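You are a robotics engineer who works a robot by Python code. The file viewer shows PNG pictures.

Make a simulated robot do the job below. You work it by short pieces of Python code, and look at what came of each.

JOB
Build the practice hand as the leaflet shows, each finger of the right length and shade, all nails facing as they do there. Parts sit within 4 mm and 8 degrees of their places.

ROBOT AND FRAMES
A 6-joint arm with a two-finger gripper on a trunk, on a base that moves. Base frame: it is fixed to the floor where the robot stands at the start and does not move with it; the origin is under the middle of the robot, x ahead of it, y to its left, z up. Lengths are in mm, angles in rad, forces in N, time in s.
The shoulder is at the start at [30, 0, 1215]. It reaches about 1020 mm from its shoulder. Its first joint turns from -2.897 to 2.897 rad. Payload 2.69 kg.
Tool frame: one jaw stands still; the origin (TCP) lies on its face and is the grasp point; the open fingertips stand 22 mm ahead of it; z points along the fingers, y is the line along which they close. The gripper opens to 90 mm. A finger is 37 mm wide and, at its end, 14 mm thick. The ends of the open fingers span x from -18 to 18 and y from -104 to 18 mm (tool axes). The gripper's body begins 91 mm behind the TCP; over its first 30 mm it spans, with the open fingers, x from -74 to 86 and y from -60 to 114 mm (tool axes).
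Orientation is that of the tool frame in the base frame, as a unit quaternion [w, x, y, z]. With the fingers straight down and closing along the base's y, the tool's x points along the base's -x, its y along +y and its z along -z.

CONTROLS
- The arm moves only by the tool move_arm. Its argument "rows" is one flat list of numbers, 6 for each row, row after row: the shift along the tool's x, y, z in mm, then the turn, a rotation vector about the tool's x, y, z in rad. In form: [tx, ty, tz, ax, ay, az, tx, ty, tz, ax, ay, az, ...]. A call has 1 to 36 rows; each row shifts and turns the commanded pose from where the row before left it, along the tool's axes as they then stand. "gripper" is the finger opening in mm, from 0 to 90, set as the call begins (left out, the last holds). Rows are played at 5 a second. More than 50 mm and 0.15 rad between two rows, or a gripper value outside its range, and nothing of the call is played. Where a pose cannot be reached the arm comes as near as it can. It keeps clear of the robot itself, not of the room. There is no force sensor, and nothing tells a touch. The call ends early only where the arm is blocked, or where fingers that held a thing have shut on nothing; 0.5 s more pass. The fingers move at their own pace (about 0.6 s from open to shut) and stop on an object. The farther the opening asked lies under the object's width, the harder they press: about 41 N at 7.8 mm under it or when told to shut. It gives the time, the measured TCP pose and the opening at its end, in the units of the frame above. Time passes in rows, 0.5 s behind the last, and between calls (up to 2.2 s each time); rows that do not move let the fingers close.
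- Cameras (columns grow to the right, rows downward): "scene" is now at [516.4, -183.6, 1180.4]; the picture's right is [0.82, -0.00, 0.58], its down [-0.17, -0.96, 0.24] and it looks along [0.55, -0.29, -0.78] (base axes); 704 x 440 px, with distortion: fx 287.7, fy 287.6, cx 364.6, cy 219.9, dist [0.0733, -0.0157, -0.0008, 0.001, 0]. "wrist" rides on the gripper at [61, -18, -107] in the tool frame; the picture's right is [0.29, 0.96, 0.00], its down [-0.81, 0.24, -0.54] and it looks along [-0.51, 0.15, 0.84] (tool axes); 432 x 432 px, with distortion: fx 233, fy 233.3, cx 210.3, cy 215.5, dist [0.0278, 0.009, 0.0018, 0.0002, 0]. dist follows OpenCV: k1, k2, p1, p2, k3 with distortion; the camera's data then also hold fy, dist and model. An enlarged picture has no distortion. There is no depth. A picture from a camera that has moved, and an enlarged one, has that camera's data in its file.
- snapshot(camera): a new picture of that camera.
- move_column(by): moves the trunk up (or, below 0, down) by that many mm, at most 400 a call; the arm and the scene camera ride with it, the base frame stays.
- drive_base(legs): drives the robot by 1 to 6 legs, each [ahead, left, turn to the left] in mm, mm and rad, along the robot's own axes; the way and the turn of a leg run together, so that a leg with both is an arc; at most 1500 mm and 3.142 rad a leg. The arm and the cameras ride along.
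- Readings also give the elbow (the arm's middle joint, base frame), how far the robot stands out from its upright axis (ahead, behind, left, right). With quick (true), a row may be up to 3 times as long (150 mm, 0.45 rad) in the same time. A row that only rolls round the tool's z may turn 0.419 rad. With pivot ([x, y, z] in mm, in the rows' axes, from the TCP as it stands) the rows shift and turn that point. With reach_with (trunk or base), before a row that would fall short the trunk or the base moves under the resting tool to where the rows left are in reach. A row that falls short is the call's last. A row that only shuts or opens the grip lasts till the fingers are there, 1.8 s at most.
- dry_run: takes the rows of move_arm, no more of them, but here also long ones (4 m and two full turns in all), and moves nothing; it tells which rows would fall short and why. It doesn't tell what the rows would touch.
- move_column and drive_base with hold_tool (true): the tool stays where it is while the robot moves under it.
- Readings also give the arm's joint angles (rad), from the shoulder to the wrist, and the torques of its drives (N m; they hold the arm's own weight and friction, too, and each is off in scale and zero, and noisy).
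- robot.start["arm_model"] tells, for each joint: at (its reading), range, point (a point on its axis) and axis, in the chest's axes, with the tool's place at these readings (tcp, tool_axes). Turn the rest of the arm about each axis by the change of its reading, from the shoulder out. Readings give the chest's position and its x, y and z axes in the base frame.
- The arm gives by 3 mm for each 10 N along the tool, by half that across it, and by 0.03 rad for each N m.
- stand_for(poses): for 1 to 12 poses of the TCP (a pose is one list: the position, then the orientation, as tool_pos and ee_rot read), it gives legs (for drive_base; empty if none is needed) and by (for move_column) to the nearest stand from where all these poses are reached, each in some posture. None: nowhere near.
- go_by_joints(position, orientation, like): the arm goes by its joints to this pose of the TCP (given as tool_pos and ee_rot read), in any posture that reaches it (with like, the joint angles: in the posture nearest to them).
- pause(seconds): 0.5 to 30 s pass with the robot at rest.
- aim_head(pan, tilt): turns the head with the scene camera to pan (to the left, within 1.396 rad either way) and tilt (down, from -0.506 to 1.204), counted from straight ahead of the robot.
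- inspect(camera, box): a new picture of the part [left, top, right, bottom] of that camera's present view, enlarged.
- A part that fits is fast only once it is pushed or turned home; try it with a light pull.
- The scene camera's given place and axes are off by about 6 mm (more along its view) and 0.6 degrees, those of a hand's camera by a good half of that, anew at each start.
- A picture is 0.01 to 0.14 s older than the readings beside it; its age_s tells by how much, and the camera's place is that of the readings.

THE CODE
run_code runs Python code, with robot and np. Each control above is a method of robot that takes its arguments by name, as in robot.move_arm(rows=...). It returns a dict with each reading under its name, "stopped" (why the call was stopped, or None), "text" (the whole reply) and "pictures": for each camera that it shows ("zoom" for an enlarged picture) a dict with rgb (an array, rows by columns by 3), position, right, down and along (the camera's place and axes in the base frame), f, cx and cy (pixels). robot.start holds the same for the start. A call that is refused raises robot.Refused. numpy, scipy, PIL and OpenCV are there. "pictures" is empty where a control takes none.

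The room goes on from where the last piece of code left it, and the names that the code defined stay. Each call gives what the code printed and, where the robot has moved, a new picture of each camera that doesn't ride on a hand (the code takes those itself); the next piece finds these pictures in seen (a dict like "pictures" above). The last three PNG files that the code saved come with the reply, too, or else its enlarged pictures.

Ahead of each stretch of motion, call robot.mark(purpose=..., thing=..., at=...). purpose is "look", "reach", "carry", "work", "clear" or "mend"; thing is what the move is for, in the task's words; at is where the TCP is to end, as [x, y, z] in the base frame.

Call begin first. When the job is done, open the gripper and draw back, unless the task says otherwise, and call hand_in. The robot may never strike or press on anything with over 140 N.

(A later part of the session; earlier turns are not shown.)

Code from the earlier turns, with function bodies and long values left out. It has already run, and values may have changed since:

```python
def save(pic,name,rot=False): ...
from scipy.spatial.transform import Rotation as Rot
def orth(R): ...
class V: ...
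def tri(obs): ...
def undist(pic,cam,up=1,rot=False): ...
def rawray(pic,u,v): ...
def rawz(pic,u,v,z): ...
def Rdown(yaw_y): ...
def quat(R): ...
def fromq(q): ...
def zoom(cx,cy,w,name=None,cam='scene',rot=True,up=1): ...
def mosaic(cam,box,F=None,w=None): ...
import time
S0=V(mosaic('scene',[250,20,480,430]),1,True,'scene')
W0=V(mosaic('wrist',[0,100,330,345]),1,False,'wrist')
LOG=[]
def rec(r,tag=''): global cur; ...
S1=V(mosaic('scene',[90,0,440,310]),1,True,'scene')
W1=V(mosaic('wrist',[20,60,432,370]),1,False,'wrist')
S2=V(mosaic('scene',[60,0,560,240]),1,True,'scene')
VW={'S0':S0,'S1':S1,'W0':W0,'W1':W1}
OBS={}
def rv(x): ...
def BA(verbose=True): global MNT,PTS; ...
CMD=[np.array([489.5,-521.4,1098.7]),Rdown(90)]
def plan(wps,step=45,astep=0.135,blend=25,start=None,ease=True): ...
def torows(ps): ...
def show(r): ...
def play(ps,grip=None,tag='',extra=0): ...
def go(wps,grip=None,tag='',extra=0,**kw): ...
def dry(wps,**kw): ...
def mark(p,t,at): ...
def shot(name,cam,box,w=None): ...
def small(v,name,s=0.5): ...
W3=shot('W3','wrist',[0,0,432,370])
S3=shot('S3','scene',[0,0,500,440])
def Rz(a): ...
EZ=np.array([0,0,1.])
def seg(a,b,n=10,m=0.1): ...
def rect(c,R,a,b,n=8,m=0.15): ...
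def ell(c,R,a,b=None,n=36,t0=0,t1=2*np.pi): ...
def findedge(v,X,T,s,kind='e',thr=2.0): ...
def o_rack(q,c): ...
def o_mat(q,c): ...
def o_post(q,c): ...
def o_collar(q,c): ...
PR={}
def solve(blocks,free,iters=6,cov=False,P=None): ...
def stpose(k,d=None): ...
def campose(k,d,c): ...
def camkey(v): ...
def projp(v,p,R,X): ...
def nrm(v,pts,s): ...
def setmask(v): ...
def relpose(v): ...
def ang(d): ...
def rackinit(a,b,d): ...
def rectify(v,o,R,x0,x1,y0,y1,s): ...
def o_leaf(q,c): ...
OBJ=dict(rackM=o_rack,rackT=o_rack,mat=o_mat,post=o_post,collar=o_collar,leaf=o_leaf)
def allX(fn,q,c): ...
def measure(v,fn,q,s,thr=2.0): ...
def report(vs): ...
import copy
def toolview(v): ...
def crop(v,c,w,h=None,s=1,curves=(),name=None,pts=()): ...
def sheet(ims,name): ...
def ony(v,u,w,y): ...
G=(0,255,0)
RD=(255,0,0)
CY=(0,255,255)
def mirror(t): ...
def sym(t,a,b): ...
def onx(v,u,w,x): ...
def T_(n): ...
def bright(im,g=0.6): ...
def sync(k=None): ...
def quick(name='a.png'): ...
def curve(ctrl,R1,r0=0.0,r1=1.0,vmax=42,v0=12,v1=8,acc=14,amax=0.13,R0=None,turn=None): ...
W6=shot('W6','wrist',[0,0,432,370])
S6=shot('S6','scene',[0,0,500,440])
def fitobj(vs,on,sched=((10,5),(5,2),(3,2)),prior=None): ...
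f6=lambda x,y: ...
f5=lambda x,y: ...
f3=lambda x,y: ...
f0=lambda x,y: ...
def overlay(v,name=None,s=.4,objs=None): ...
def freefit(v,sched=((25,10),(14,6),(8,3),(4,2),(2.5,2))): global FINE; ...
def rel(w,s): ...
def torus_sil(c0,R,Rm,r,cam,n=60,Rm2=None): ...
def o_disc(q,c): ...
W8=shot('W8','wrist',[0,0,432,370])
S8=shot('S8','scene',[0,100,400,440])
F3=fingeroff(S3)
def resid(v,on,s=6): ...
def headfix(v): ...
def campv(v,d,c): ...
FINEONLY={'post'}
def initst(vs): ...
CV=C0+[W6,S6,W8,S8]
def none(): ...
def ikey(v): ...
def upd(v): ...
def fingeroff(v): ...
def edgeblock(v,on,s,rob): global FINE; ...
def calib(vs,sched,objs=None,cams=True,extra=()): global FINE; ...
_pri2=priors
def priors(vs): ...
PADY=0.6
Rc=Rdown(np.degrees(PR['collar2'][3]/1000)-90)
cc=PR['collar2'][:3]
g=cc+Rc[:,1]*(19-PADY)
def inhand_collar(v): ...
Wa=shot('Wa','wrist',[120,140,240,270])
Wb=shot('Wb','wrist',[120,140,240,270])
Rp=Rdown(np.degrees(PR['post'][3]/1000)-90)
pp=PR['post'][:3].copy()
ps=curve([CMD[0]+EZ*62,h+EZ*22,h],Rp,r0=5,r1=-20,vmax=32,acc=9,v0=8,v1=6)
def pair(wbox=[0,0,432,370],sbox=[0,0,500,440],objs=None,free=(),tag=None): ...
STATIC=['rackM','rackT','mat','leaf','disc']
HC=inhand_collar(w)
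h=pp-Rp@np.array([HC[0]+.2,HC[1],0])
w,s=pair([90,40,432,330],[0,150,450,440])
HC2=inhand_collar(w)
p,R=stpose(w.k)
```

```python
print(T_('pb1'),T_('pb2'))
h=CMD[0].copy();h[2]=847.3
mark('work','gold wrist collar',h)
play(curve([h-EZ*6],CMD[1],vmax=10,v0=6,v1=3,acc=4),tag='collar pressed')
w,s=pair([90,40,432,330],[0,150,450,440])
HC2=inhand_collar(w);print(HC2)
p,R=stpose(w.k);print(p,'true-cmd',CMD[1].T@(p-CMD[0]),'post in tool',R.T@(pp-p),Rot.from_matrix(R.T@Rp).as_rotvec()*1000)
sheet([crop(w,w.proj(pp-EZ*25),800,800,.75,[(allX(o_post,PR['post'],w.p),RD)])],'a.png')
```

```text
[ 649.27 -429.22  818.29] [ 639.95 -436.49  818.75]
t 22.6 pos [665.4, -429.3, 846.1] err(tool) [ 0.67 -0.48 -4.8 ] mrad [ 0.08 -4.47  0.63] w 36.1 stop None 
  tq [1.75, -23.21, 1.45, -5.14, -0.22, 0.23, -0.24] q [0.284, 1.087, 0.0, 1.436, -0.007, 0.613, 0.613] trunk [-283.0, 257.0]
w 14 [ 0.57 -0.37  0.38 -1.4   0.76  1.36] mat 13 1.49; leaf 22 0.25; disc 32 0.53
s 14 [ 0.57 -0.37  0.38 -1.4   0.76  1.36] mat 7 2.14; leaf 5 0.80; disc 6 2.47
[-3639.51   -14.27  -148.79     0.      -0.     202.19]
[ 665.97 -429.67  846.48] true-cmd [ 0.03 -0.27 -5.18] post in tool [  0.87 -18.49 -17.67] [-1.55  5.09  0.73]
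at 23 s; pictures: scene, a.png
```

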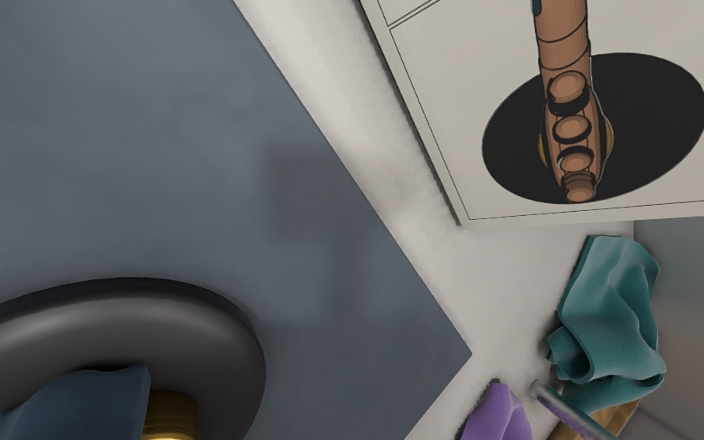

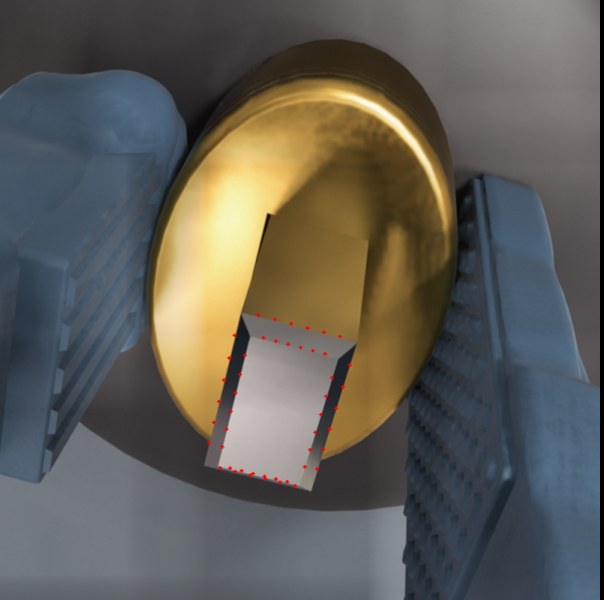

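```python
Wpress=w
h=CMD[0].copy()
play([(h-EZ*3,CMD[1]),(h-EZ*5,CMD[1]),(h-EZ*5,CMD[1]),(h+EZ*2,CMD[1]),(h+EZ*7.2,CMD[1])],tag='collar pull')
w,s=pair([90,40,432,330],[0,100,520,440],objs=STATIC+['post'])
p,R=stpose(w.k);print(p,'true-cmd',CMD[1].T@(p-CMD[0]),'post in tool',R.T@(pp-p),Rot.from_matrix(R.T@Rp).as_rotvec()*1000)
c=toolview(w).proj([0,-18,8]);c2=toolview(Wpress).proj([0,-18,8])
sheet([crop(Wpress,c2,800,800,.7),crop(w,c,800,800,.7,[(allX(o_post,PR['post'],w.p),RD)])],'a.png')
```

```text
t 24.1 pos [666.1, -429.0, 847.3] err(tool) [0.47 0.25 1.2 ] mrad [ 4.47  0.08 -2.04] w 36.1 stop None 
  tq [1.72, -31.61, 1.51, -7.28, 0.11, 0.13, -0.31] q [0.284, 1.082, 0.0, 1.44, -0.003, 0.616, 0.609] trunk [-283.0, 257.0]
w 15 [-0.02 -0.03  0.07 -0.88 -3.73 -0.72] mat 10 0.73; leaf 22 0.37; disc 32 0.71; post 47 0.20
s 15 [-0.02 -0.03  0.07 -0.88 -3.73 -0.72] mat 9 1.33; leaf 19 0.40; disc 5 3.14
[ 666.08 -429.03  847.37] true-cmd [0.46 0.21 1.13] post in tool [  0.49 -18.98 -16.77] [-2.13  2.95  1.31]
at 24 s; pictures: scene, a.png
```

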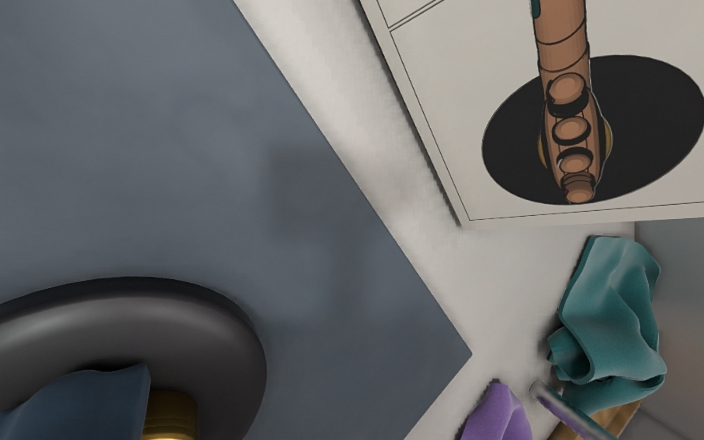

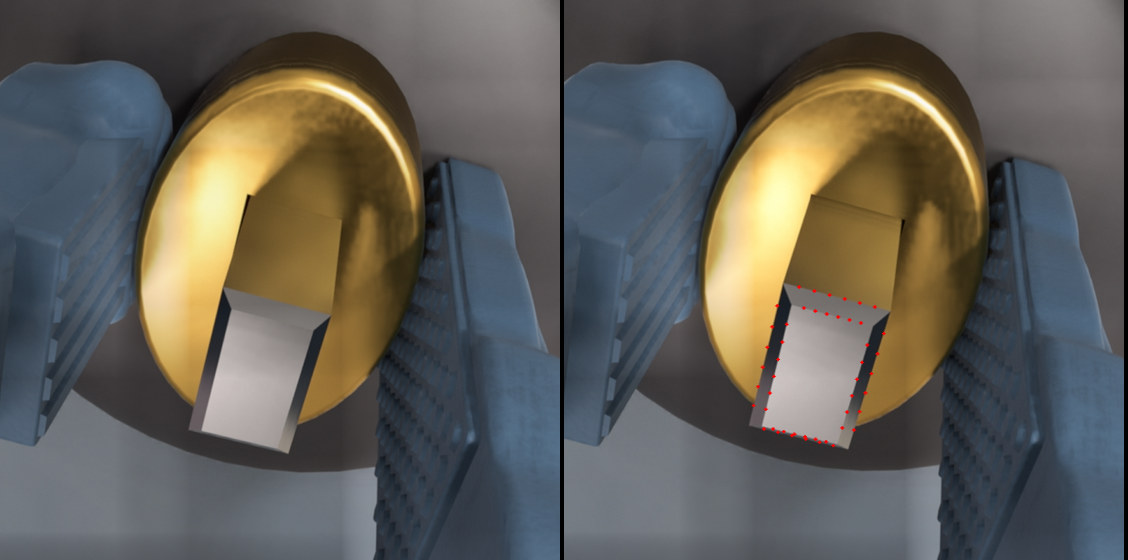

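```python
Wp1=w
play([(CMD[0]+EZ*2.0,CMD[1])],tag='collar pull')
w,s=pair([90,40,432,330],[0,100,520,440],objs=['rackM','mat','leaf'])
p,R=stpose(w.k);print(p,'true-cmd',CMD[1].T@(p-CMD[0]),'post in tool',R.T@(pp-p),Rot.from_matrix(R.T@Rp).as_rotvec()*1000)
c=toolview(w).proj([0,-18,8]);c2=toolview(Wp1).proj([0,-18,8])
sheet([crop(Wp1,c2,800,800,.7),crop(w,c,800,800,.7,[(allX(o_post,PR['post'],w.p),RD)])],'a.png')
```

```text
t 25.2 pos [665.4, -429.1, 848.3] err(tool) [ 0.83 -0.36  2.2 ] mrad [ 2.75 -3.53 -2.04] w 36.1 stop None 
  tq [1.36, -30.7, 1.93, -7.59, -0.01, 0.4, -0.34] q [0.284, 1.079, 0.0, 1.443, -0.003, 0.616, 0.609] trunk [-283.0, 257.0]
w 16 [ 0.81 -1.01 -0.15  2.58 -0.71 -1.88] mat 13 0.40; leaf 21 0.04
s 16 [ 0.81 -1.01 -0.15  2.58 -0.71 -1.88] mat 22 0.53; leaf 19 0.16
[ 666.21 -430.11  848.15] true-cmd [-0.47 -0.36  2.35] post in tool [  1.41 -18.39 -16.02] [-0.58  1.97  0.15]
at 25 s; pictures: scene, a.png
```

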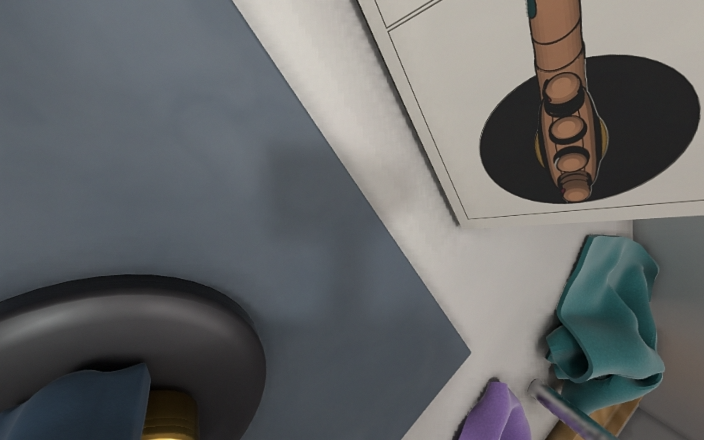

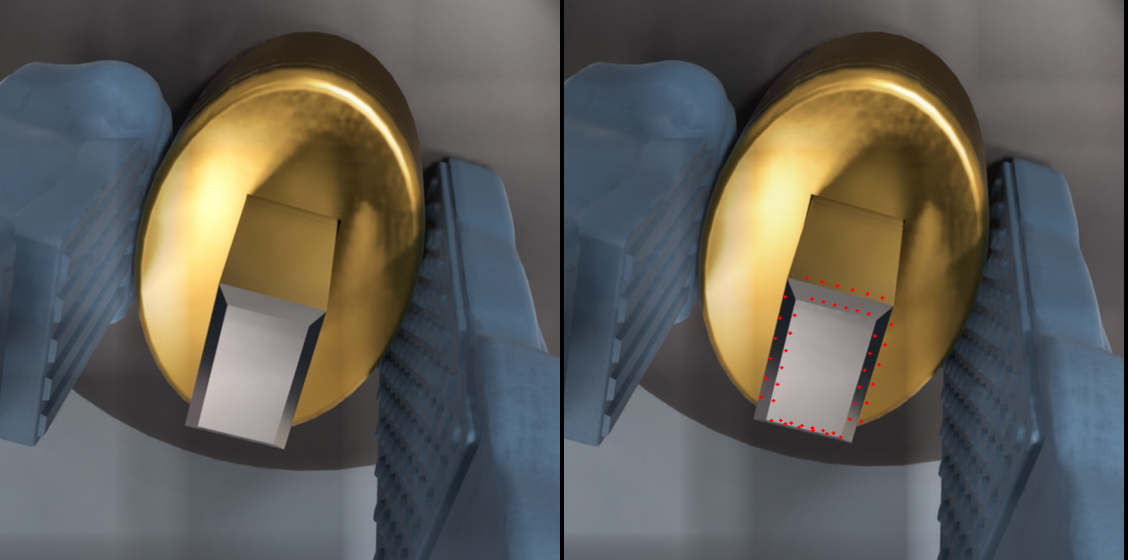

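```python
def o_pb(q,c):
    R=Rz(PR['post'][3]/1000);X,T=rect(np.r_[PR['post'][:2],q[0]],R,10.02,6.02,8)
    N=np.cross(T,EZ);return [(X,T,'e',np.where(((c-X)*N).sum(1)>0,.5,99))]
OBJ['pb']=o_pb
for v in (S0,S1,S2,S6,W6,W8):
    PR['pb']=np.array([818.2]);fitobj([v],'pb',((5,2),(3,1)));print(PR['pb'],end=' ')
def o_cb(q,c):
    R=Rz(PR['collar2'][3]/1000);c0=PR['collar2'][:3]
    X,T,far=torus_sil(c0-EZ*q[3],R,q[0]-q[3],q[3],c,60,q[1]-q[3])
    X2,T2,far2=torus_sil(c0-EZ*(q[2]-q[3]),R,q[0]-q[3],q[3],c,60,q[1]-q[3])
    return [(X,T,'e',np.where(far,.5,99)),(X2,T2,'e',np.where(far2,99,.5))]
OBJ['cb']=o_cb;PR['cb']=np.array([27,19,20.8,1.5]);fitobj([S6,S8,W8],'cb',((6,3),(4,2),(3,1)),prior=[1,1,2,.3]);print(PR['cb'])
ims=[]
for k in (14,16):
    v=VW['S_%d'%k];t=toolview(v);ims.append(bright(crop(v,t.proj([-22,-8,29]),600,600,1),.5))
sheet(ims,'a.png')
```

```text
[818.27] [818.4] [818.47] [818.07] [818.2] [818.26] [27.59 18.93 20.67  1.66]
at 25 s; pictures: a.png
```

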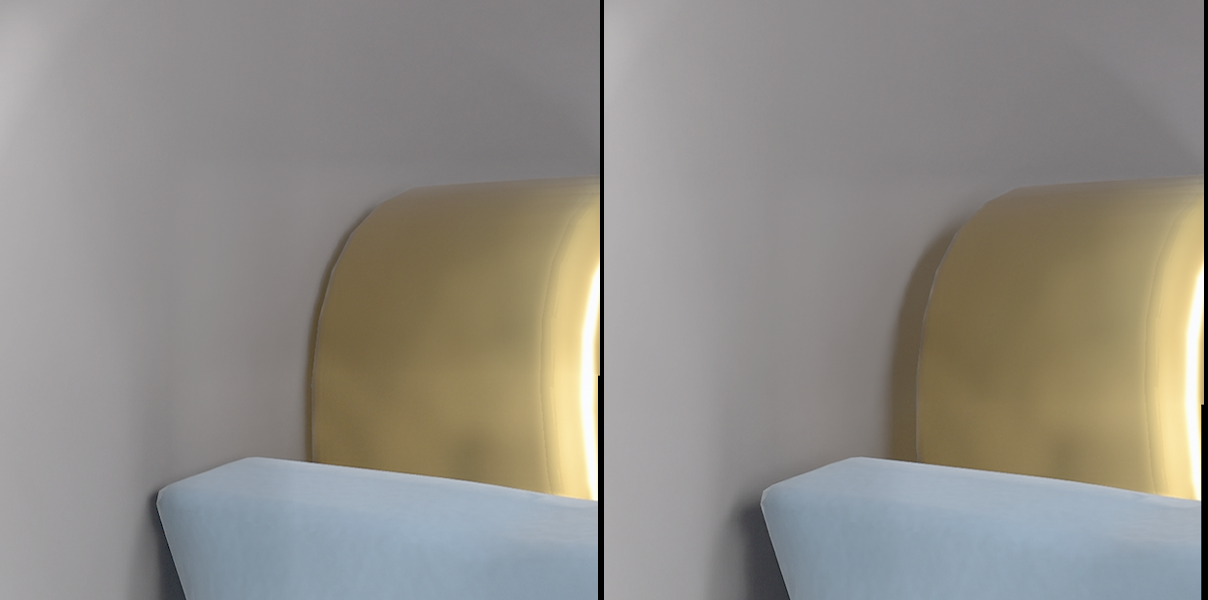

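```python
sync()
h=pp-Rp@np.array([0.85,-18.73,0]);h[2]=847.0
mark('mend','gold wrist collar',h+EZ*4)
play([(h,Rp)],grip=44,tag='release')
play([(h+EZ*4,Rp)],tag='up4')
play([],grip=0,extra=2,tag='regrip')
play(curve([h+EZ*53],Rp,vmax=14,v0=4,v1=5,acc=5),tag='collar clear')
w,s=pair()
HC=np.array([.85,-18.7,11.8,0,0,0]);HC=inhand_collar(w);print(HC)
p,R=stpose(w.k);print(p,'true-cmd',CMD[1].T@(p-CMD[0]),'post in tool',R.T@(pp-p),Rot.from_matrix(R.T@Rp).as_rotvec()*1000)
sheet([crop(w,w.proj(pp),800,800,.8,[(allX(o_post,PR['post'],w.p),RD),(allX(o_disc,PR['disc'],w.p),RD)])],'a.png')
```

```text
sync: true-cmd [-0.47 -0.36  2.35] [ 0.58 -1.97 -0.15]
t 25.9 pos [665.8, -427.9, 847.9] err(tool) [ 1.39  0.71 -0.9 ] mrad [ 1.8  -0.86 -2.04] w 44.1 stop None 
  tq [1.89, -29.8, 1.82, -6.96, -0.1, 0.39, -0.32] q [0.284, 1.08, 0.0, 1.443, -0.002, 0.616, 0.607] trunk [-283.0, 257.0]
t 26.5 pos [666.2, -427.4, 849.5] err(tool) [1.53 1.34 1.5 ] mrad [ 1.8  -0.86 -2.04] w 44.1 stop None 
  tq [2.88, -31.13, 1.06, -6.87, -0.25, 0.47, -0.33] q [0.284, 1.073, 0.0, 1.447, -0.002, 0.618, 0.607] trunk [-283.0, 257.0]
t 27.4 pos [664.9, -428.8, 850.4] err(tool) [ 1.26 -0.55  0.6 ] mrad [-0.94  2.66 -0.23] w 35.7 stop None 
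  tq [1.08, -30.5, 1.61, -7.83, -0.13, 0.15, -0.26] q [0.286, 1.073, 0.0, 1.443, 0.003, 0.621, 0.602] trunk [-283.0, 257.0]
t 29.0 pos [664.7, -428.4, 900.7] err(tool) [ 1.69 -0.46 -0.7 ] mrad [-1.8   0.86 -0.23] w 35.7 stop None 
  tq [0.98, -31.08, 1.26, -7.92, 0.08, 0.11, -0.26] q [0.286, 0.983, 0.0, 1.477, 0.002, 0.681, 0.602] trunk [-283.0, 257.0]
w 20 [ 1.17 -0.77 -0.15 -0.69  1.34  0.59] rackM 9 0.69; mat 18 0.89; leaf 51 0.76; disc 28 0.37
s 20 [ 1.17 -0.77 -0.15 -0.69  1.34  0.59] mat 24 1.51; leaf 44 0.44; disc 15 0.60
[  0.38 -18.7   10.62   5.12   5.31   0.55]
[ 665.87 -429.17  900.55] true-cmd [ 0.36 -0.02 -0.55] post in tool [  0.46 -18.72  36.37] [ 0.33 -1.16  0.82]
at 29 s; pictures: scene, a.png
```

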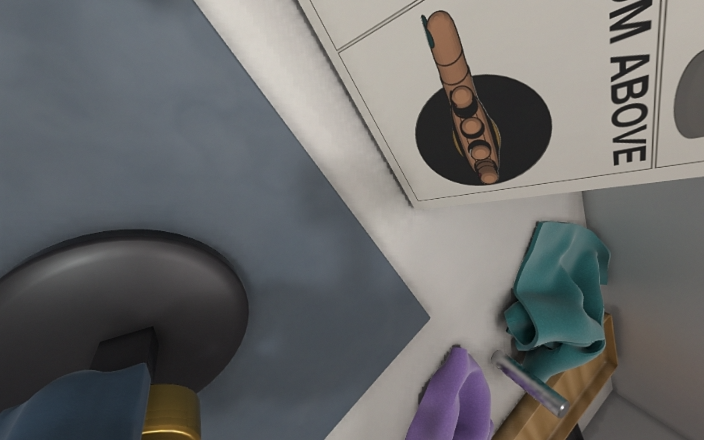

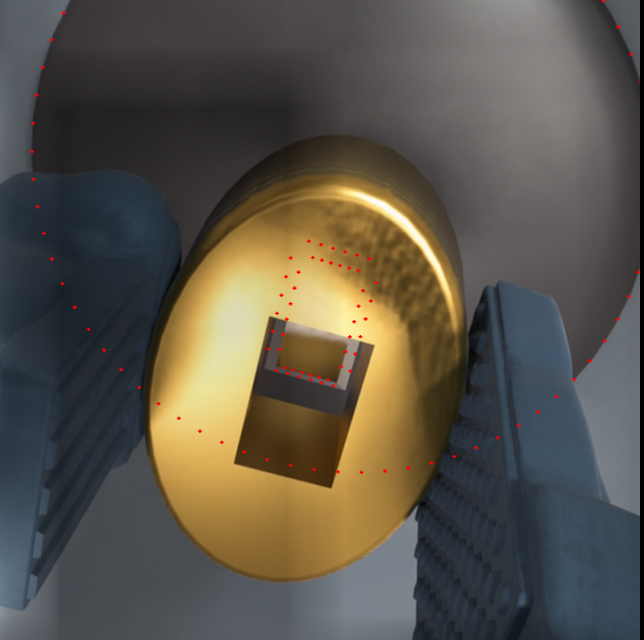

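```python
h=CMD[0].copy();h[2]=849.4
mark('work','gold wrist collar',h)
r=play(curve([CMD[0]-EZ*13],Rp,vmax=6,v0=4,v1=6),tag='collar started')
assert r['tool_pos'][2]-CMD[0][2]<3
ps=curve([h-EZ*15],Rp,vmax=12,v0=8,v1=4,acc=4)
r=play(ps,tag='collar pressed')
r=play([(h-EZ*6,Rp),(h+EZ*1,Rp),(h+EZ*3.5,Rp)],tag='collar pull')
w,s=pair([90,40,432,330],[0,100,520,440],objs=['rackM','mat','leaf'])
p,R=stpose(w.k);print(p,'true-cmd',CMD[1].T@(p-CMD[0]),'post in tool',R.T@(pp-p),Rot.from_matrix(R.T@Rp).as_rotvec()*1000)
sheet([crop(w,toolview(w).proj([0,-18,8]),800,800,.7,[(allX(o_post,PR['post'],w.p),RD)]),bright(crop(s,toolview(s).proj([-22,-8,29]),600,600,.9),.5)],'a.png')
```

```text
t 30.0 pos [665.2, -429.3, 886.6] err(tool) [ 0.68 -0.63  0.4 ] mrad [-1.8   0.86 -0.23] w 35.7 stop None 
  tq [0.52, -30.99, 1.79, -7.75, 0.25, 0.19, -0.19] q [0.284, 1.005, 0.0, 1.471, 0.002, 0.661, 0.604] trunk [-283.0, 257.0]
t 31.4 pos [666.0, -427.3, 847.9] err(tool) [  1.73   1.25 -13.5 ] mrad [8.95 0.16 0.63] w 35.7 stop None 
  tq [0.69, -14.83, 1.73, -3.71, 0.26, -1.74, -0.38] q [0.283, 1.093, 0.0, 1.419, -0.012, 0.634, 0.621] trunk [-283.0, 257.0]
t 32.2 pos [665.0, -428.6, 852.5] err(tool) [ 1.35 -0.35  0.4 ] mrad [-1.81  0.86  0.63] w 35.7 stop None 
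  tq [1.85, -31.43, 1.54, -6.53, 0.0, 0.69, -0.31] q [0.286, 1.07, 0.0, 1.45, 0.003, 0.616, 0.602] trunk [-283.0, 257.0]
w 23 [ 0.82 -1.31 -0.77  0.16 -1.16  1.11] mat 13 0.44; leaf 22 0.04
s 23 [ 0.82 -1.31 -0.77  0.16 -1.16  1.11] mat 23 0.68; leaf 21 0.15
[ 665.82 -429.91  851.73] true-cmd [-0.18 -0.53  1.17] post in tool [  1.05 -18.16 -12.5 ] [ 2.81 -0.26  0.48]
at 32 s; pictures: scene, a.png
```

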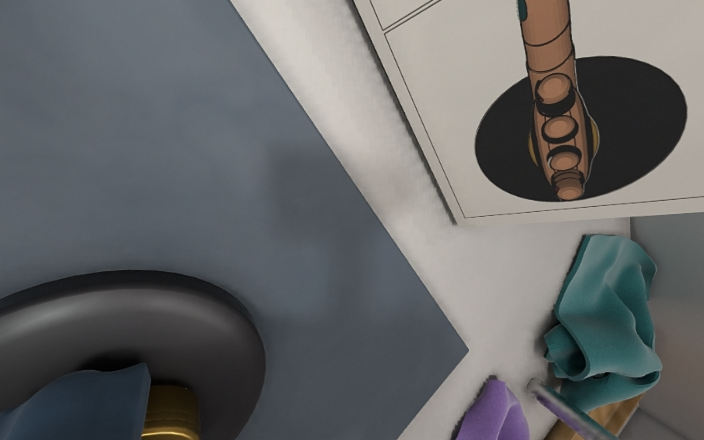

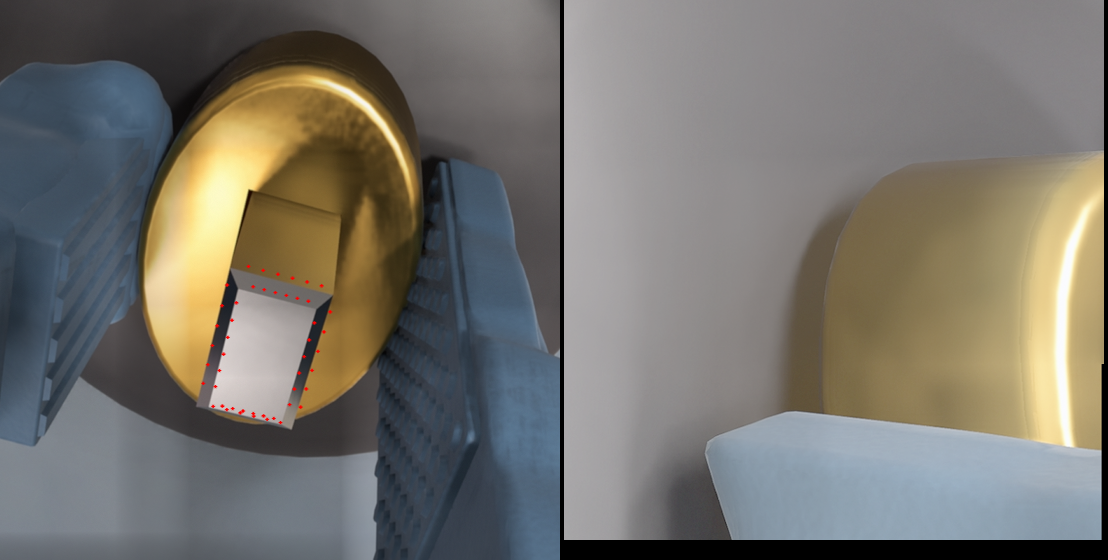

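```python
def cyl_sil(c0,ax,r,cam,t0,t1,n=8,r1=None):
    r1=r if r1 is None else r1
    d=cam-c0;d=d-ax*(d@ax);D=np.linalg.norm(d);e=d/D;f=np.cross(ax,e);ca=min(r/D,.999);sa=np.sqrt(1-ca*ca);X=[]
    for sg in (1,-1):
        t=np.linspace(0,1,n)[:,None];X.append(c0+(r+(r1-r)*t)*(ca*e+sg*sa*f)+(t0+(t1-t0)*t)*ax)
    return np.vstack(X),np.tile(ax,(2*n,1))
HOLE=np.array([4.2,3.2,1.0,1.0])
def sock_curves(c0,R,r,L,cam,H=None,rr=0.8,wall=.8,hole=.4):
    a,b,cw,cd=HOLE if H is None else H;ax=R[:,2]
    Xi,T=rect(c0-ax*cd,R,a,b,5,.2);Xo,_=rect(c0,R,a+cw,b+cw,5,.25)
    N=np.cross(T,ax);d=cam-Xi;d/=np.linalg.norm(d,axis=1)[:,None];vis=((d@ax)*cw-(d*N).sum(1)*cd)/np.hypot(cw,cd)
    out=[(np.where((vis>0)[:,None],Xi,Xo),T,'e',hole)]
    X,T,far=torus_sil(c0-ax*rr,R,r-rr,rr,cam,24);out.append((X,T,'e',np.where(far,.7,99)))
    out.append(cyl_sil(c0,ax,r,cam,-2,-L)+('e',wall))
    return out
def qR(q): return Rz(q[3]/1000)@rv([0,q[4]/1000,0])@rv([q[5]/1000,0,0])
def mk_sock(L):
    return lambda q,c: sock_curves(q[:3],qR(q),q[6],L,c,q[7:11] if len(q)>7 else None)
yawM=PR['rackM'][3]
for n,r_,L in (('m1',8,34),('m2',8,20),('m3',8,34),('m4',9.5,20),('m5',8,45)):
    OBJ[n]=mk_sock(L);PR[n]=np.r_[T_(n)+EZ*.3,yawM,0,0,r_,HOLE]
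    vs=[VW[v] for v in OBS if n in OBS[v]]
    fitobj(vs,n,((5,3),(4,2),(3,1.5),(2,1.5)),prior=[2,2,2,.1,.1,.1,1,1,1,.05,.1]);print(n,PR[n])
yawP=ang(T_('thumb')-T_('lit'))
for n,r_,L,tl in (('thumb',10.5,14,610),('idx',9,12,100),('mid',9,12,0),('ring',9,12,-70),('lit',9,12,-190)):
    OBJ[n]=mk_sock(L);PR[n]=np.r_[T_(n)+EZ*.3,yawP,tl,0,r_,HOLE]
    vs=[VW[v] for v in OBS if n in OBS[v]]
    sd=fitobj(vs,n,((6,3),(4,2),(3,1.5),(2,1.5)),prior=[2,2,2,10,100,1,1,1,1,.05,.1]);print(n,PR[n],sd[4])
ns=['thumb','idx','mid','ring','lit','m4','m5']
sheet([crop(S0,(1090,560),540,600,1.5,[(allX(OBJ[n],PR[n],S0.p),G) for n in ns]),crop(W0,(950,1060),440,440,2,[(allX(OBJ[n],PR[n],W0.p),G) for n in ns])],'a.png')
RLf=Rz(PR['leaf'][3]/1000)@rv([PR['leaf'][4]/1000,0,0])
sheet([rectify(S6,PR['leaf'][:3],RLf,-118,0,25,90,10),crop(S1,(150,340),300,440,1.45)],'b.png')
```

```text
m1 [ 774.29 -114.29  860.12 1278.63    0.     -0.      8.75    4.22    3.24    0.98    1.07]
m2 [ 762.7  -152.54  846.26 1278.63    0.     -0.      8.76    4.22    3.24    0.99    1.11]
m3 [ 751.18 -190.74  860.25 1278.63    0.      0.      8.79    4.21    3.24    0.98    1.08]
m4 [ 739.58 -228.97  846.53 1278.63   -0.     -0.     10.21    4.19    3.2     1.      1.1 ]
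m5 [ 728.09 -267.12  872.38 1278.63   -0.      0.      8.81    4.2     3.23    1.      1.06]
thumb [ 819.64 -233.4   877.26 1222.35  626.36    0.11   10.92    4.23    3.15    1.      0.9 ] 6.0495139616826235
idx [ 810.24 -259.05  911.22 1224.76  123.02    0.04    9.37    4.21    3.2     1.      1.02] 6.39785486852172
mid [ 802.26 -280.06  914.35 1225.95   34.04    0.08    9.38    4.2     3.2     0.99    1.01] 6.0355749311303
ring [ 794.6  -301.14  912.27 1226.38  -53.73    0.18    9.45    4.23    3.24    0.98    0.99] 4.756344110340305
lit [ 786.67 -322.68  910.26 1227.86 -191.84    0.13    9.47    4.23    3.24    0.99    0.99] 4.099681816948348
at 32 s; pictures: a.png, b.png
```

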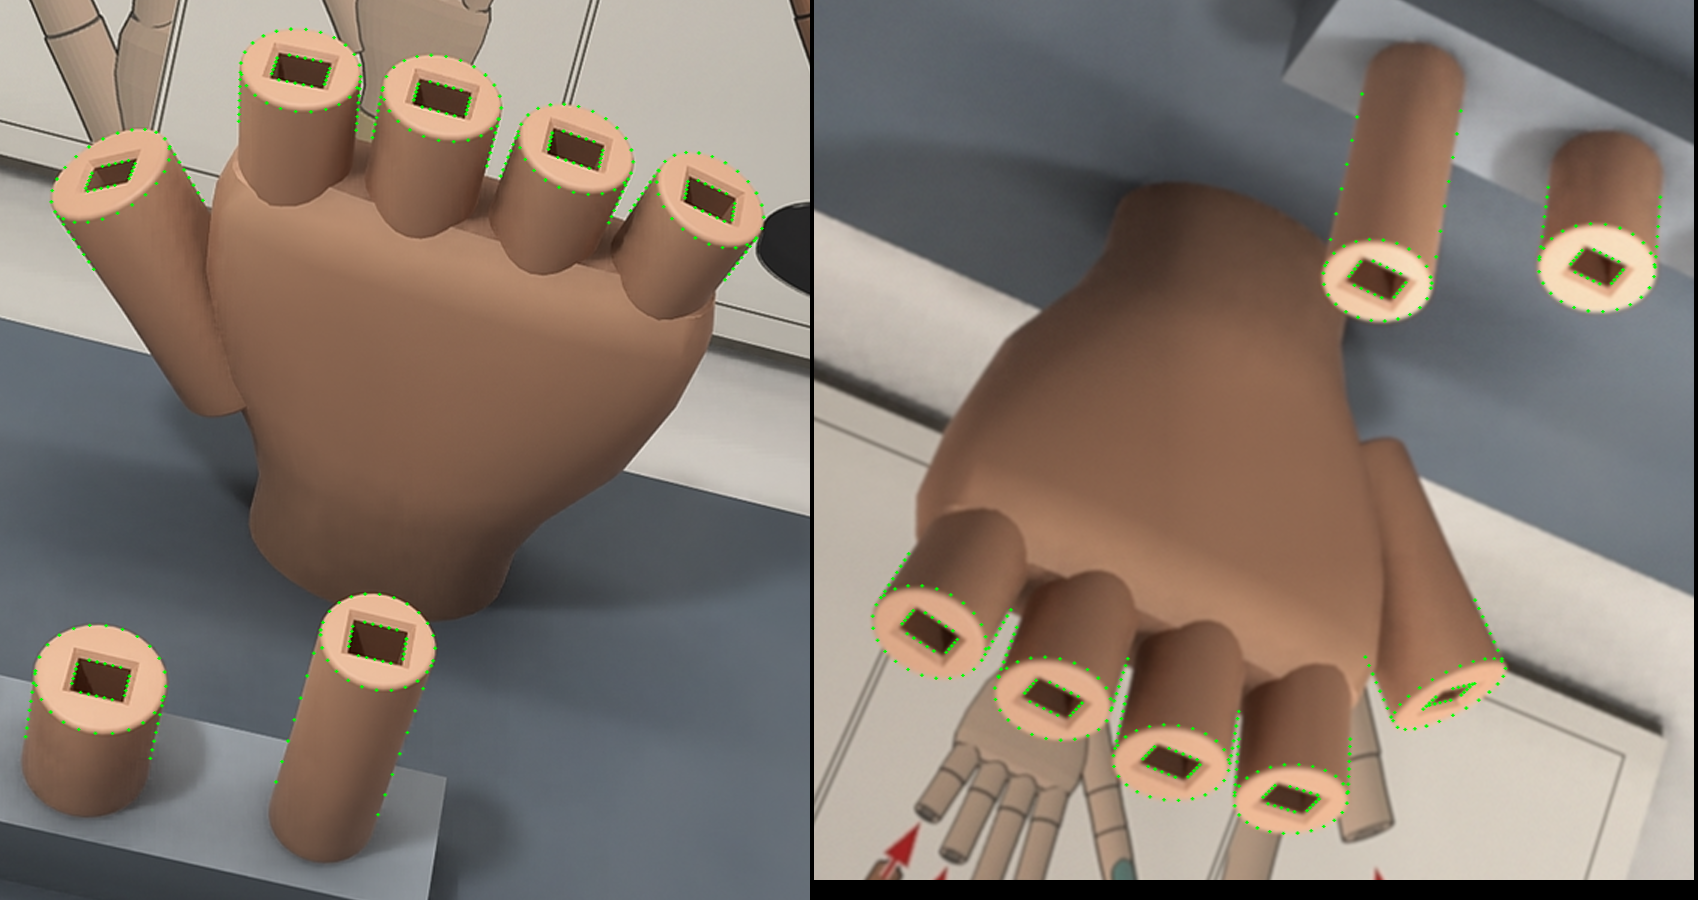

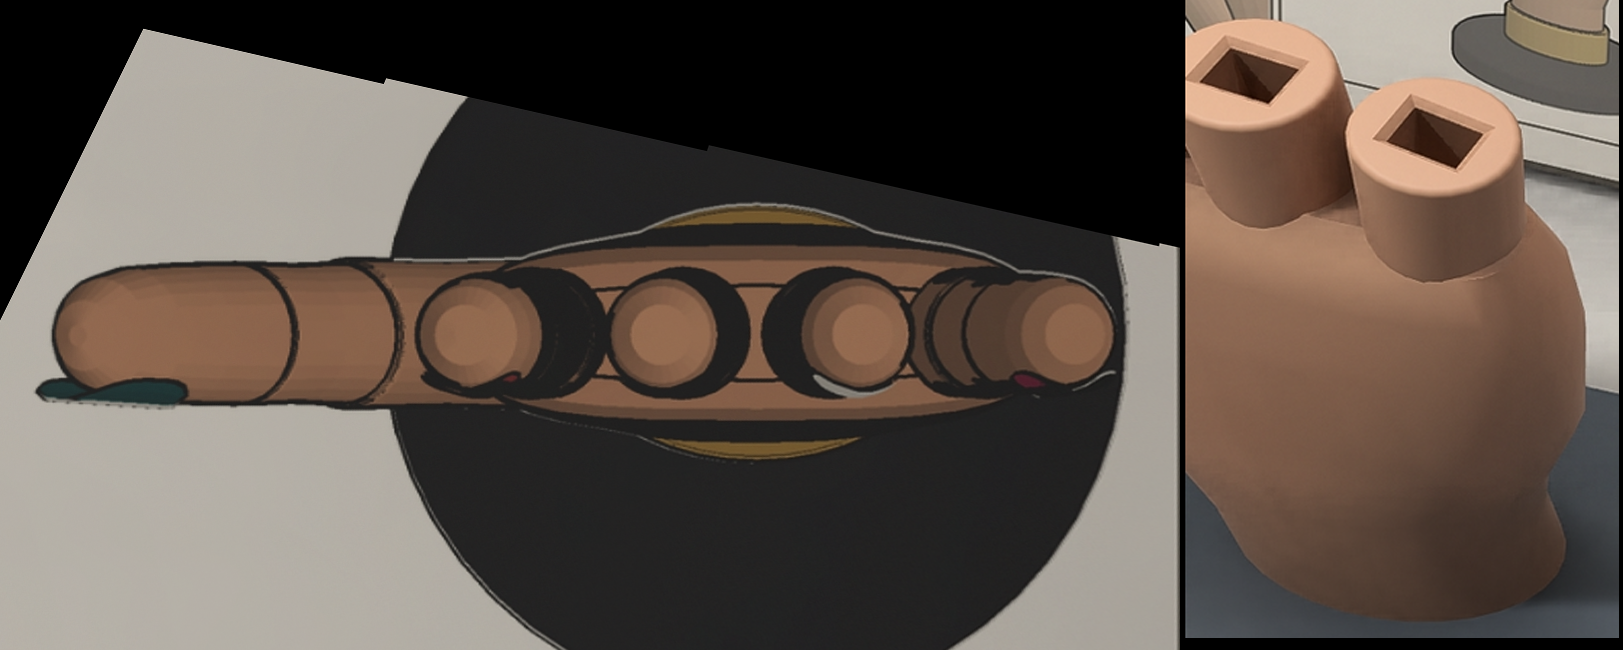

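```python
HOLE=np.array([4.21,3.22,1.0,1.0])
SN=['thumb','idx','mid','ring','lit']
TILT=dict(thumb=np.radians(36),idx=np.radians(7),mid=np.radians(2),ring=np.radians(-3),lit=np.radians(-11))
yawP=ang(PR['thumb'][:3]-PR['lit'][:3]);Rpm=Rz(yawP/1000)
c0=(PR['mid'][:3]+PR['ring'][:3])/2+Rpm[:,0]*.16;c0[2]=801.3
SK={n:Rpm.T@(PR[n][:3]-c0) for n in SN};print(c0,yawP,SK)
print([Rpm.T@(S0.onz(820+u/1.5,260+v/1.5,801.3)-c0) for u,v in ((250,520),(262,555),(290,582),(322,600),(440,619),(475,611),(498,593))])
print([Rpm.T@(S1.onz((u-1185)/1.45,120+v/1.45,801.3)-c0) for u,v in ((1262,565),(1330,605),(1420,622),(1510,608),(1555,578),(1566,545))])
print([Rpm.T@(W0.onz(730+(u-814)/2,840+v/2,801.3)-c0) for u,v in ((1122,203),(1150,184),(1200,185),(1260,203),(1320,238))])
h=CMD[0].copy()
mark('clear','gold wrist collar',h+EZ*60)
play([(h-EZ*3.5,CMD[1])],tag='set collar')
Rg=Rdown(np.degrees(yawP/1000)-90);g=c0+Rg[:,1]*18;g[2]=985
ps=[(CMD[0]+Rp[:,1]*1.0,CMD[1]),(CMD[0]+Rp[:,1]*3+EZ*1.5,CMD[1]),(CMD[0]+Rp[:,1]*3.5+EZ*5,CMD[1])]
def chain(ps,f):
    c=[CMD[0].copy(),CMD[1].copy()]
    if ps: CMD[0],CMD[1]=ps[-1]
    try: return ps+f()
    finally: CMD[0],CMD[1]=c
ps=chain(ps,lambda:curve([CMD[0]+EZ*130,g+EZ*25,g],Rg,r0=60,r1=-15,v0=10))
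mark('reach','palm',[g[0],g[1],885])
play(ps,grip=48,tag='hover palm')
w,s=pair();Wph,Sph=w,s
sheet([overlay(w,s=.33,objs=w.objs+SN+['m1','m2','m3','m4','m5']),overlay(s,s=.25,objs=w.objs+SN+['post'])],'a.png')
```

```text
[ 798.49 -290.45  801.3 ] 1217.0344693390912 {'thumb': array([60.84, -0.08, 75.96]), 'idx': array([ 33.53,  -0.14, 109.92]), 'mid': array([ 11.05,   0.06, 113.05]), 'ring': array([-11.37,  -0.06, 110.97]), 'lit': array([-34.33,  -0.08, 108.96])}
[array([24.37,  1.04,  0.  ]), array([20.26,  8.37,  0.  ]), array([13.8 , 12.71,  0.  ]), array([ 7.15, 14.71,  0.  ]), array([-15.08,  11.28,   0.  ]), array([-21.15,   7.1 ,   0.  ]), array([-24.63,   1.32,   0.  ])]
[array([15.51, 11.33,  0.  ]), array([ 2.83, 14.9 ,  0.  ]), array([-10.51,  13.72,   0.  ]), array([-21.16,   7.35,   0.  ]), array([-24.48,   0.17,   0.  ]), array([-22.93,  -6.08,   0.  ])]
[array([-24.17,  -2.01,   0.  ]), array([-22.29,   5.57,   0.  ]), array([-14.45,  11.18,   0.  ]), array([-2.79, 14.16,  0.  ]), array([11.32, 13.34,  0.  ])]
t 32.9 pos [664.7, -429.1, 848.8] err(tool) [ 1.15 -0.9   0.6 ] mrad [-0.94  2.67 -2.04] w 35.7 stop None 
  tq [0.79, -30.9, 1.4, -8.05, -0.07, -0.05, -0.33] q [0.286, 1.079, 0.0, 1.442, 0.002, 0.62, 0.602] trunk [-283.0, 257.0]
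t 36.5 pos [813.7, -296.2, 985.3] err(tool) [-0.12 -1.74 -0.3 ] mrad [ 0.    0.   -2.78] w 48.0 stop None 
  tq [1.54, -34.43, 1.31, -10.54, 0.05, -0.01, -0.32] q [0.058, 1.171, 0.0, 0.798, 0.002, 1.168, 1.864] trunk [-283.0, 257.0]
w 25 [ 0.31  0.39  0.43 -1.6  -3.43 -0.06] rackM 30 0.38; rackT 27 0.24; mat 56 1.13; leaf 118 0.26; disc 18 1.02
s 25 [ 0.31  0.39  0.43 -1.6  -3.43 -0.06] rackM 8 1.91; rackT 7 2.03; mat 67 0.55; leaf 95 0.50; disc 36 0.38
at 37 s; pictures: scene, a.png
```

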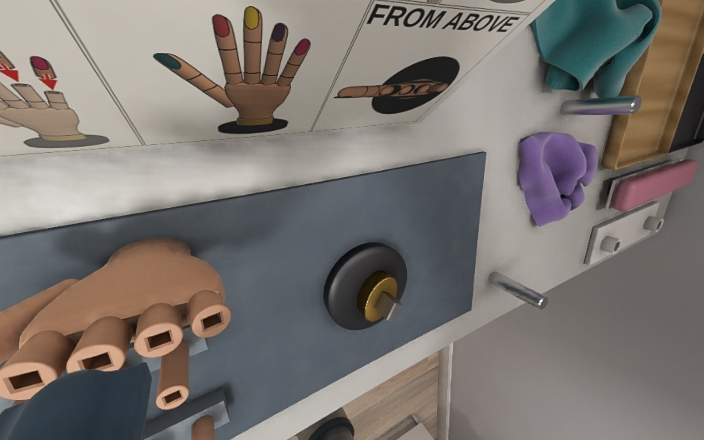

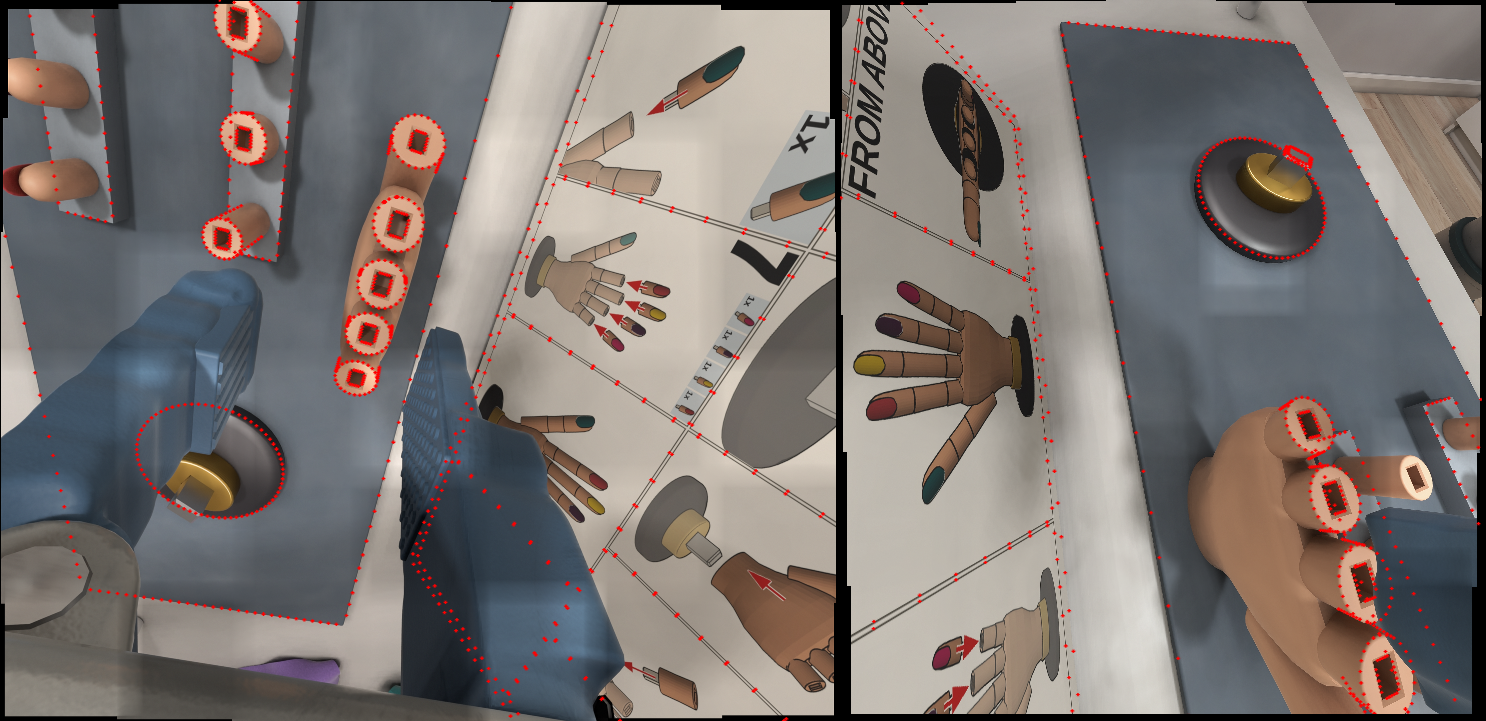

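```python
MN=['m1','m2','m3','m4','m5']
for n in SN+MN: PR[n]=PR[n][:7].copy()
for n in SN: PR[n][3]=yawP;PR[n][4]=TILT[n]*1000;PR[n][5]=0
OBJ['disc2']=o_disc;OBJ['post2']=o_post;PR['disc2']=PR['disc'].copy();PR['post2']=PR['post'].copy();FINEONLY.add('post2')
S0.objs+=SN+MN;W0.objs+=SN+['m4','m5'];S1.objs+=['lit','ring'];W1.objs+=['m1','m2','m3','m4']
Wph.objs=['rackM','rackT','mat','leaf','disc2']+SN+['m3','m4','m5'];Sph.objs=['rackM','rackT','mat','leaf','disc2','post2','idx','mid','ring','lit','m5']
CV+=[Wph,Sph]
EX=[(['post2','disc2'],lambda a,b:(a[:2]-b[:2])/.05,0),(['disc','disc2'],lambda a,b:(a-b)/np.array([1,1,.03,.03,.03]),0),(['post','post2'],lambda a,b:(a-b)/np.array([1,1,.03,10,.02,.02,.02,.02]),0)]
for n in MN: EX.append(([n,'rackM'],lambda a,b:np.array([(a[3]-b[3])/10,a[4]/3,a[5]/3]),0))
for n in SN: EX.append(([n,'thumb','lit'],lambda a,b,c:np.array([(a[3]-yawP)/5,a[5]/3]),0) if n not in('thumb','lit') else ([n],lambda a:np.array([(a[3]-yawP)/5,a[5]/3]),0))
t=time.time();sd=calib(CV,((7,5),(5,4),(3,3),(3,2),(2.5,2),(2,2)),extra=EX);report(CV[5:]);print(time.time()-t)
for k in ['iw','is','cw','cs','post','post2','mat','rackM','rackT']+SN+MN: print(k,PR[k],sd[k][:6])
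```

```text
s 4 [-1.14 -0.15 -0.09 -0.14  1.25  0.53] mat 29 0.82; collar 32 0.19; leaf 2 0.78
w 4 [-1.14 -0.15 -0.09 -0.14  1.25  0.53] mat 39 0.82; collar 32 0.27; leaf 59 0.10; disc 16 0.25
w 7 [ 0.62 -0.07  0.56  0.71  0.17  1.03] rackM 10 0.35; mat 9 1.25; post 39 0.06; leaf 52 0.28; disc 34 0.42
s 7 [ 0.62 -0.07  0.56  0.71  0.17  1.03] mat 33 0.72; leaf 38 0.24; disc 15 0.95; collar2 32 0.08
w 8 [ 0.25 -0.14  0.16  0.34  0.94 -1.14] mat 32 0.60; post 30 0.16; leaf 40 0.15; disc 23 0.86; collar2 32 0.10
s 8 [ 0.25 -0.14  0.16  0.34  0.94 -1.14] mat 19 0.79; collar2 10 0.15
w 25 [-0.1  -0.1   0.59 -0.51 -2.18  0.34] rackM 31 0.18; rackT 27 0.14; mat 56 0.48; leaf 118 0.18; disc2 18 0.49; thumb 48 0.16; idx 53 0.07; mid 46 0.20; ring 44 0.21; lit 48 0.14; m3 41 0.17; m4 48 0.19; m5 49 0.19
s 25 [-0.1  -0.1   0.59 -0.51 -2.18  0.34] rackM 9 0.20; rackT 17 0.11; mat 72 0.36; leaf 104 0.19; disc2 36 0.17; post2 48 0.12; idx 32 0.17; mid 31 0.40; ring 48 0.35; lit 48 0.31; m5 47 0.31
8.819994926452637
iw [-0.79  0.11 -0.61] [0.42 0.25 0.34]
is [-0.64 -0.22  0.43] [0.33 0.24 0.29]
cw [  63.87  -21.17 -108.68 -485.19 -361.61 1239.85] [0.46 0.48 0.02 1.58 1.59 1.69]
cs [  -41.25    89.19   -79.85   772.9    509.19 -2902.6 ] [0.47 0.45 0.24 2.24 2.23 1.73]
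post [ 651.01 -440.41  864.89 2250.54    8.5     4.51    1.5     1.53] [0.26 0.24 0.41 1.58 0.01 0.01]
post2 [ 650.69 -440.47  864.9  2248.62    8.48    4.52    1.51    1.51] [0.27 0.24 0.41 4.43 0.02 0.02]
mat [ 681.64 -352.42  802.5  1278.21  288.23  129.13] [0.3  0.26 0.44 0.94 0.19 0.09]
rackM [ 750.9  -191.4   821.2  1278.27   99.42   13.93] [0.37 0.3  0.42 0.91 0.06 0.01]
rackT [ 665.18 -165.57  821.16 1278.29   99.45   13.92] [0.38 0.3  0.42 0.91 0.06 0.01]
thumb [ 819.31 -233.9   877.98 1217.85  625.56    0.42   10.91] [0.34 0.3  0.41 3.7  3.19 2.41]
idx [ 809.82 -259.55  911.84 1219.53  116.58    0.93    9.32] [0.33 0.29 0.41 2.88 1.43 1.53]
mid [ 802.04 -280.53  914.81 1220.42   30.68    3.3     9.38] [0.32 0.28 0.41 3.3  2.35 2.23]
ring [ 794.28 -301.51  912.82 1220.19  -53.3     2.63    9.4 ] [0.3  0.28 0.41 3.13 2.17 2.01]
lit [ 786.36 -322.97  910.83 1220.14 -191.16    0.23    9.4 ] [0.29 0.27 0.41 3.26 2.19 2.02]
m1 [ 773.92 -115.17  860.98 1280.73    1.09   -0.36    8.74] [0.42 0.33 0.42 7.9  2.1  2.38]
m2 [ 762.39 -153.27  847.11 1279.83    0.8    -1.13    8.75] [0.4  0.31 0.42 7.96 2.43 2.71]
m3 [ 750.93 -191.38  861.02 1282.11    1.13    1.36    8.78] [0.36 0.29 0.41 5.13 1.21 2.16]
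m4 [ 739.41 -229.48  847.23 1279.79    0.56   -0.46   10.23] [0.34 0.28 0.41 5.63 1.84 2.54]
m5 [ 727.94 -267.56  872.99 1282.47    0.37    0.79    8.82] [0.32 0.27 0.41 4.6  0.81 1.45]
at 37 s; pictures: none, as the robot has not moved
```

```python
# diagnostic: free each view's pose and see how the camera pair differs per station
def relfree(w,s):
    a,b=copy.copy(w),copy.copy(s)
    for v in (a,b): freefit(v,((5,3),(2.9,2),(2.5,2)))
    r0=rel(w,s);r1=rel(a,b);print('   d',r1[0]-r0[0],r1[1]-r0[1],s.dpan*1000,np.nanmedian(fingeroff(s)-F3,1))
for w_,s_ in ((W3,S3),(W6,S6),(W8,S8),(Wph,Sph)): relfree(w_,s_)
yawP=ang(PR['thumb'][:3]-PR['lit'][:3]);Rpm=Rz(yawP/1000)
c0=(PR['mid'][:3]+PR['ring'][:3])/2+Rpm[:,0]*.16;c0[2]=PR['mat'][2]-.1
SK={n:Rpm.T@(PR[n][:3]-c0) for n in SN};print(c0,yawP,SK)
def sup(c,R,a,b,e=2.,n=80):
    t=np.linspace(0,2*np.pi,n,endpoint=False)+.01;f=lambda t:c+np.outer(a*np.sign(np.cos(t))*np.abs(np.cos(t))**(2/e),R[:,0])+np.outer(b*np.sign(np.sin(t))*np.abs(np.sin(t))**(2/e),R[:,1])
    X=f(t);T=f(t+1e-4)-X;return X,T/np.linalg.norm(T,axis=1)[:,None]
cv_=[(sup(c0,Rpm,24.6,15)[0],G),(sup(c0+EZ*85,Rpm,42,13,2.6)[0],CY)]
sheet([bright(crop(Wph,Wph.proj(c0+EZ*70),420,960,.9,cv_),.8),bright(crop(Sph,Sph.proj(c0+EZ*70),900,1300,.66,cv_),.8),bright(crop(W6,W6.proj(c0+EZ*20),400,700,1.2,cv_),.8)],'a.png')
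```

```text
[0, 0, 39, 0, 32, 59, 16] 0.17515686129800045 [0.12 0.11 0.11 0.43 0.53 0.22]
[0, 0, 31, 0, 32, 2] 0.17532366528879148 [0.34 0.43 0.2  2.06 1.62 0.38]
   d [-0.33 -0.69 -0.64] [-3.51 -6.14  0.87] -0.0 [0. 0. 0. 0. 0.]
[10, 0, 19, 39, 52, 34] 0.16808057138684113 [0.03 0.05 0.04 0.24 0.18 0.11]
[0, 0, 33, 2, 44, 20, 32] 0.3756170807814622 [0.08 0.07 0.06 0.42 0.31 0.19]
   d [-0.2  -0.34 -0.36] [-3.52 -0.39 -1.22] -1.689759968602881 [ 1.62  1.67  0.24 -0.2   0.85]
[32, 30, 40, 23, 32] 0.23853256691893648 [0.03 0.09 0.03 0.44 0.18 0.16]
[25, 0, 0, 0, 19] 0.20203059167156098 [0.46 0.43 0.35 1.75 2.85 1.95]
   d [-0.03 -0.16  0.34] [-2.39  1.54 -0.06] -1.5425430417677395 [ 1.16  0.89 -0.15 -0.38  0.3 ]
[31, 27, 56, 118, 18, 48, 55, 47, 46, 48, 41, 49, 49] 0.16303503760723592 [0.02 0.03 0.02 0.14 0.1  0.07]
[9, 18, 72, 104, 36, 48, 33, 31, 48, 48, 47] 0.18640581017178656 [0.02 0.02 0.01 0.09 0.07 0.05]
code46:6: RuntimeWarning: All-NaN slice encountered
  r0=rel(w,s);r1=rel(a,b);print('   d',r1[0]-r0[0],r1[1]-r0[1],s.dpan*1000,np.nanmedian(fingeroff(s)-F3,1))
   d [-0.01  0.   -0.11] [ 0.05 -0.69  0.26] 0.9451120157377138 [  nan -3.55  2.89  2.38  0.46]
[ 798.22 -290.87  802.4 ] 1216.4045912661381 {'thumb': array([60.75, -0.02, 75.58]), 'idx': array([ 33.4 ,  -0.01, 109.43]), 'mid': array([ 11.02,   0.  , 112.4 ]), 'ring': array([-11.34,  -0.  , 110.42]), 'lit': array([-34.22,  -0.02, 108.43])}
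at 37 s; pictures: a.png
```

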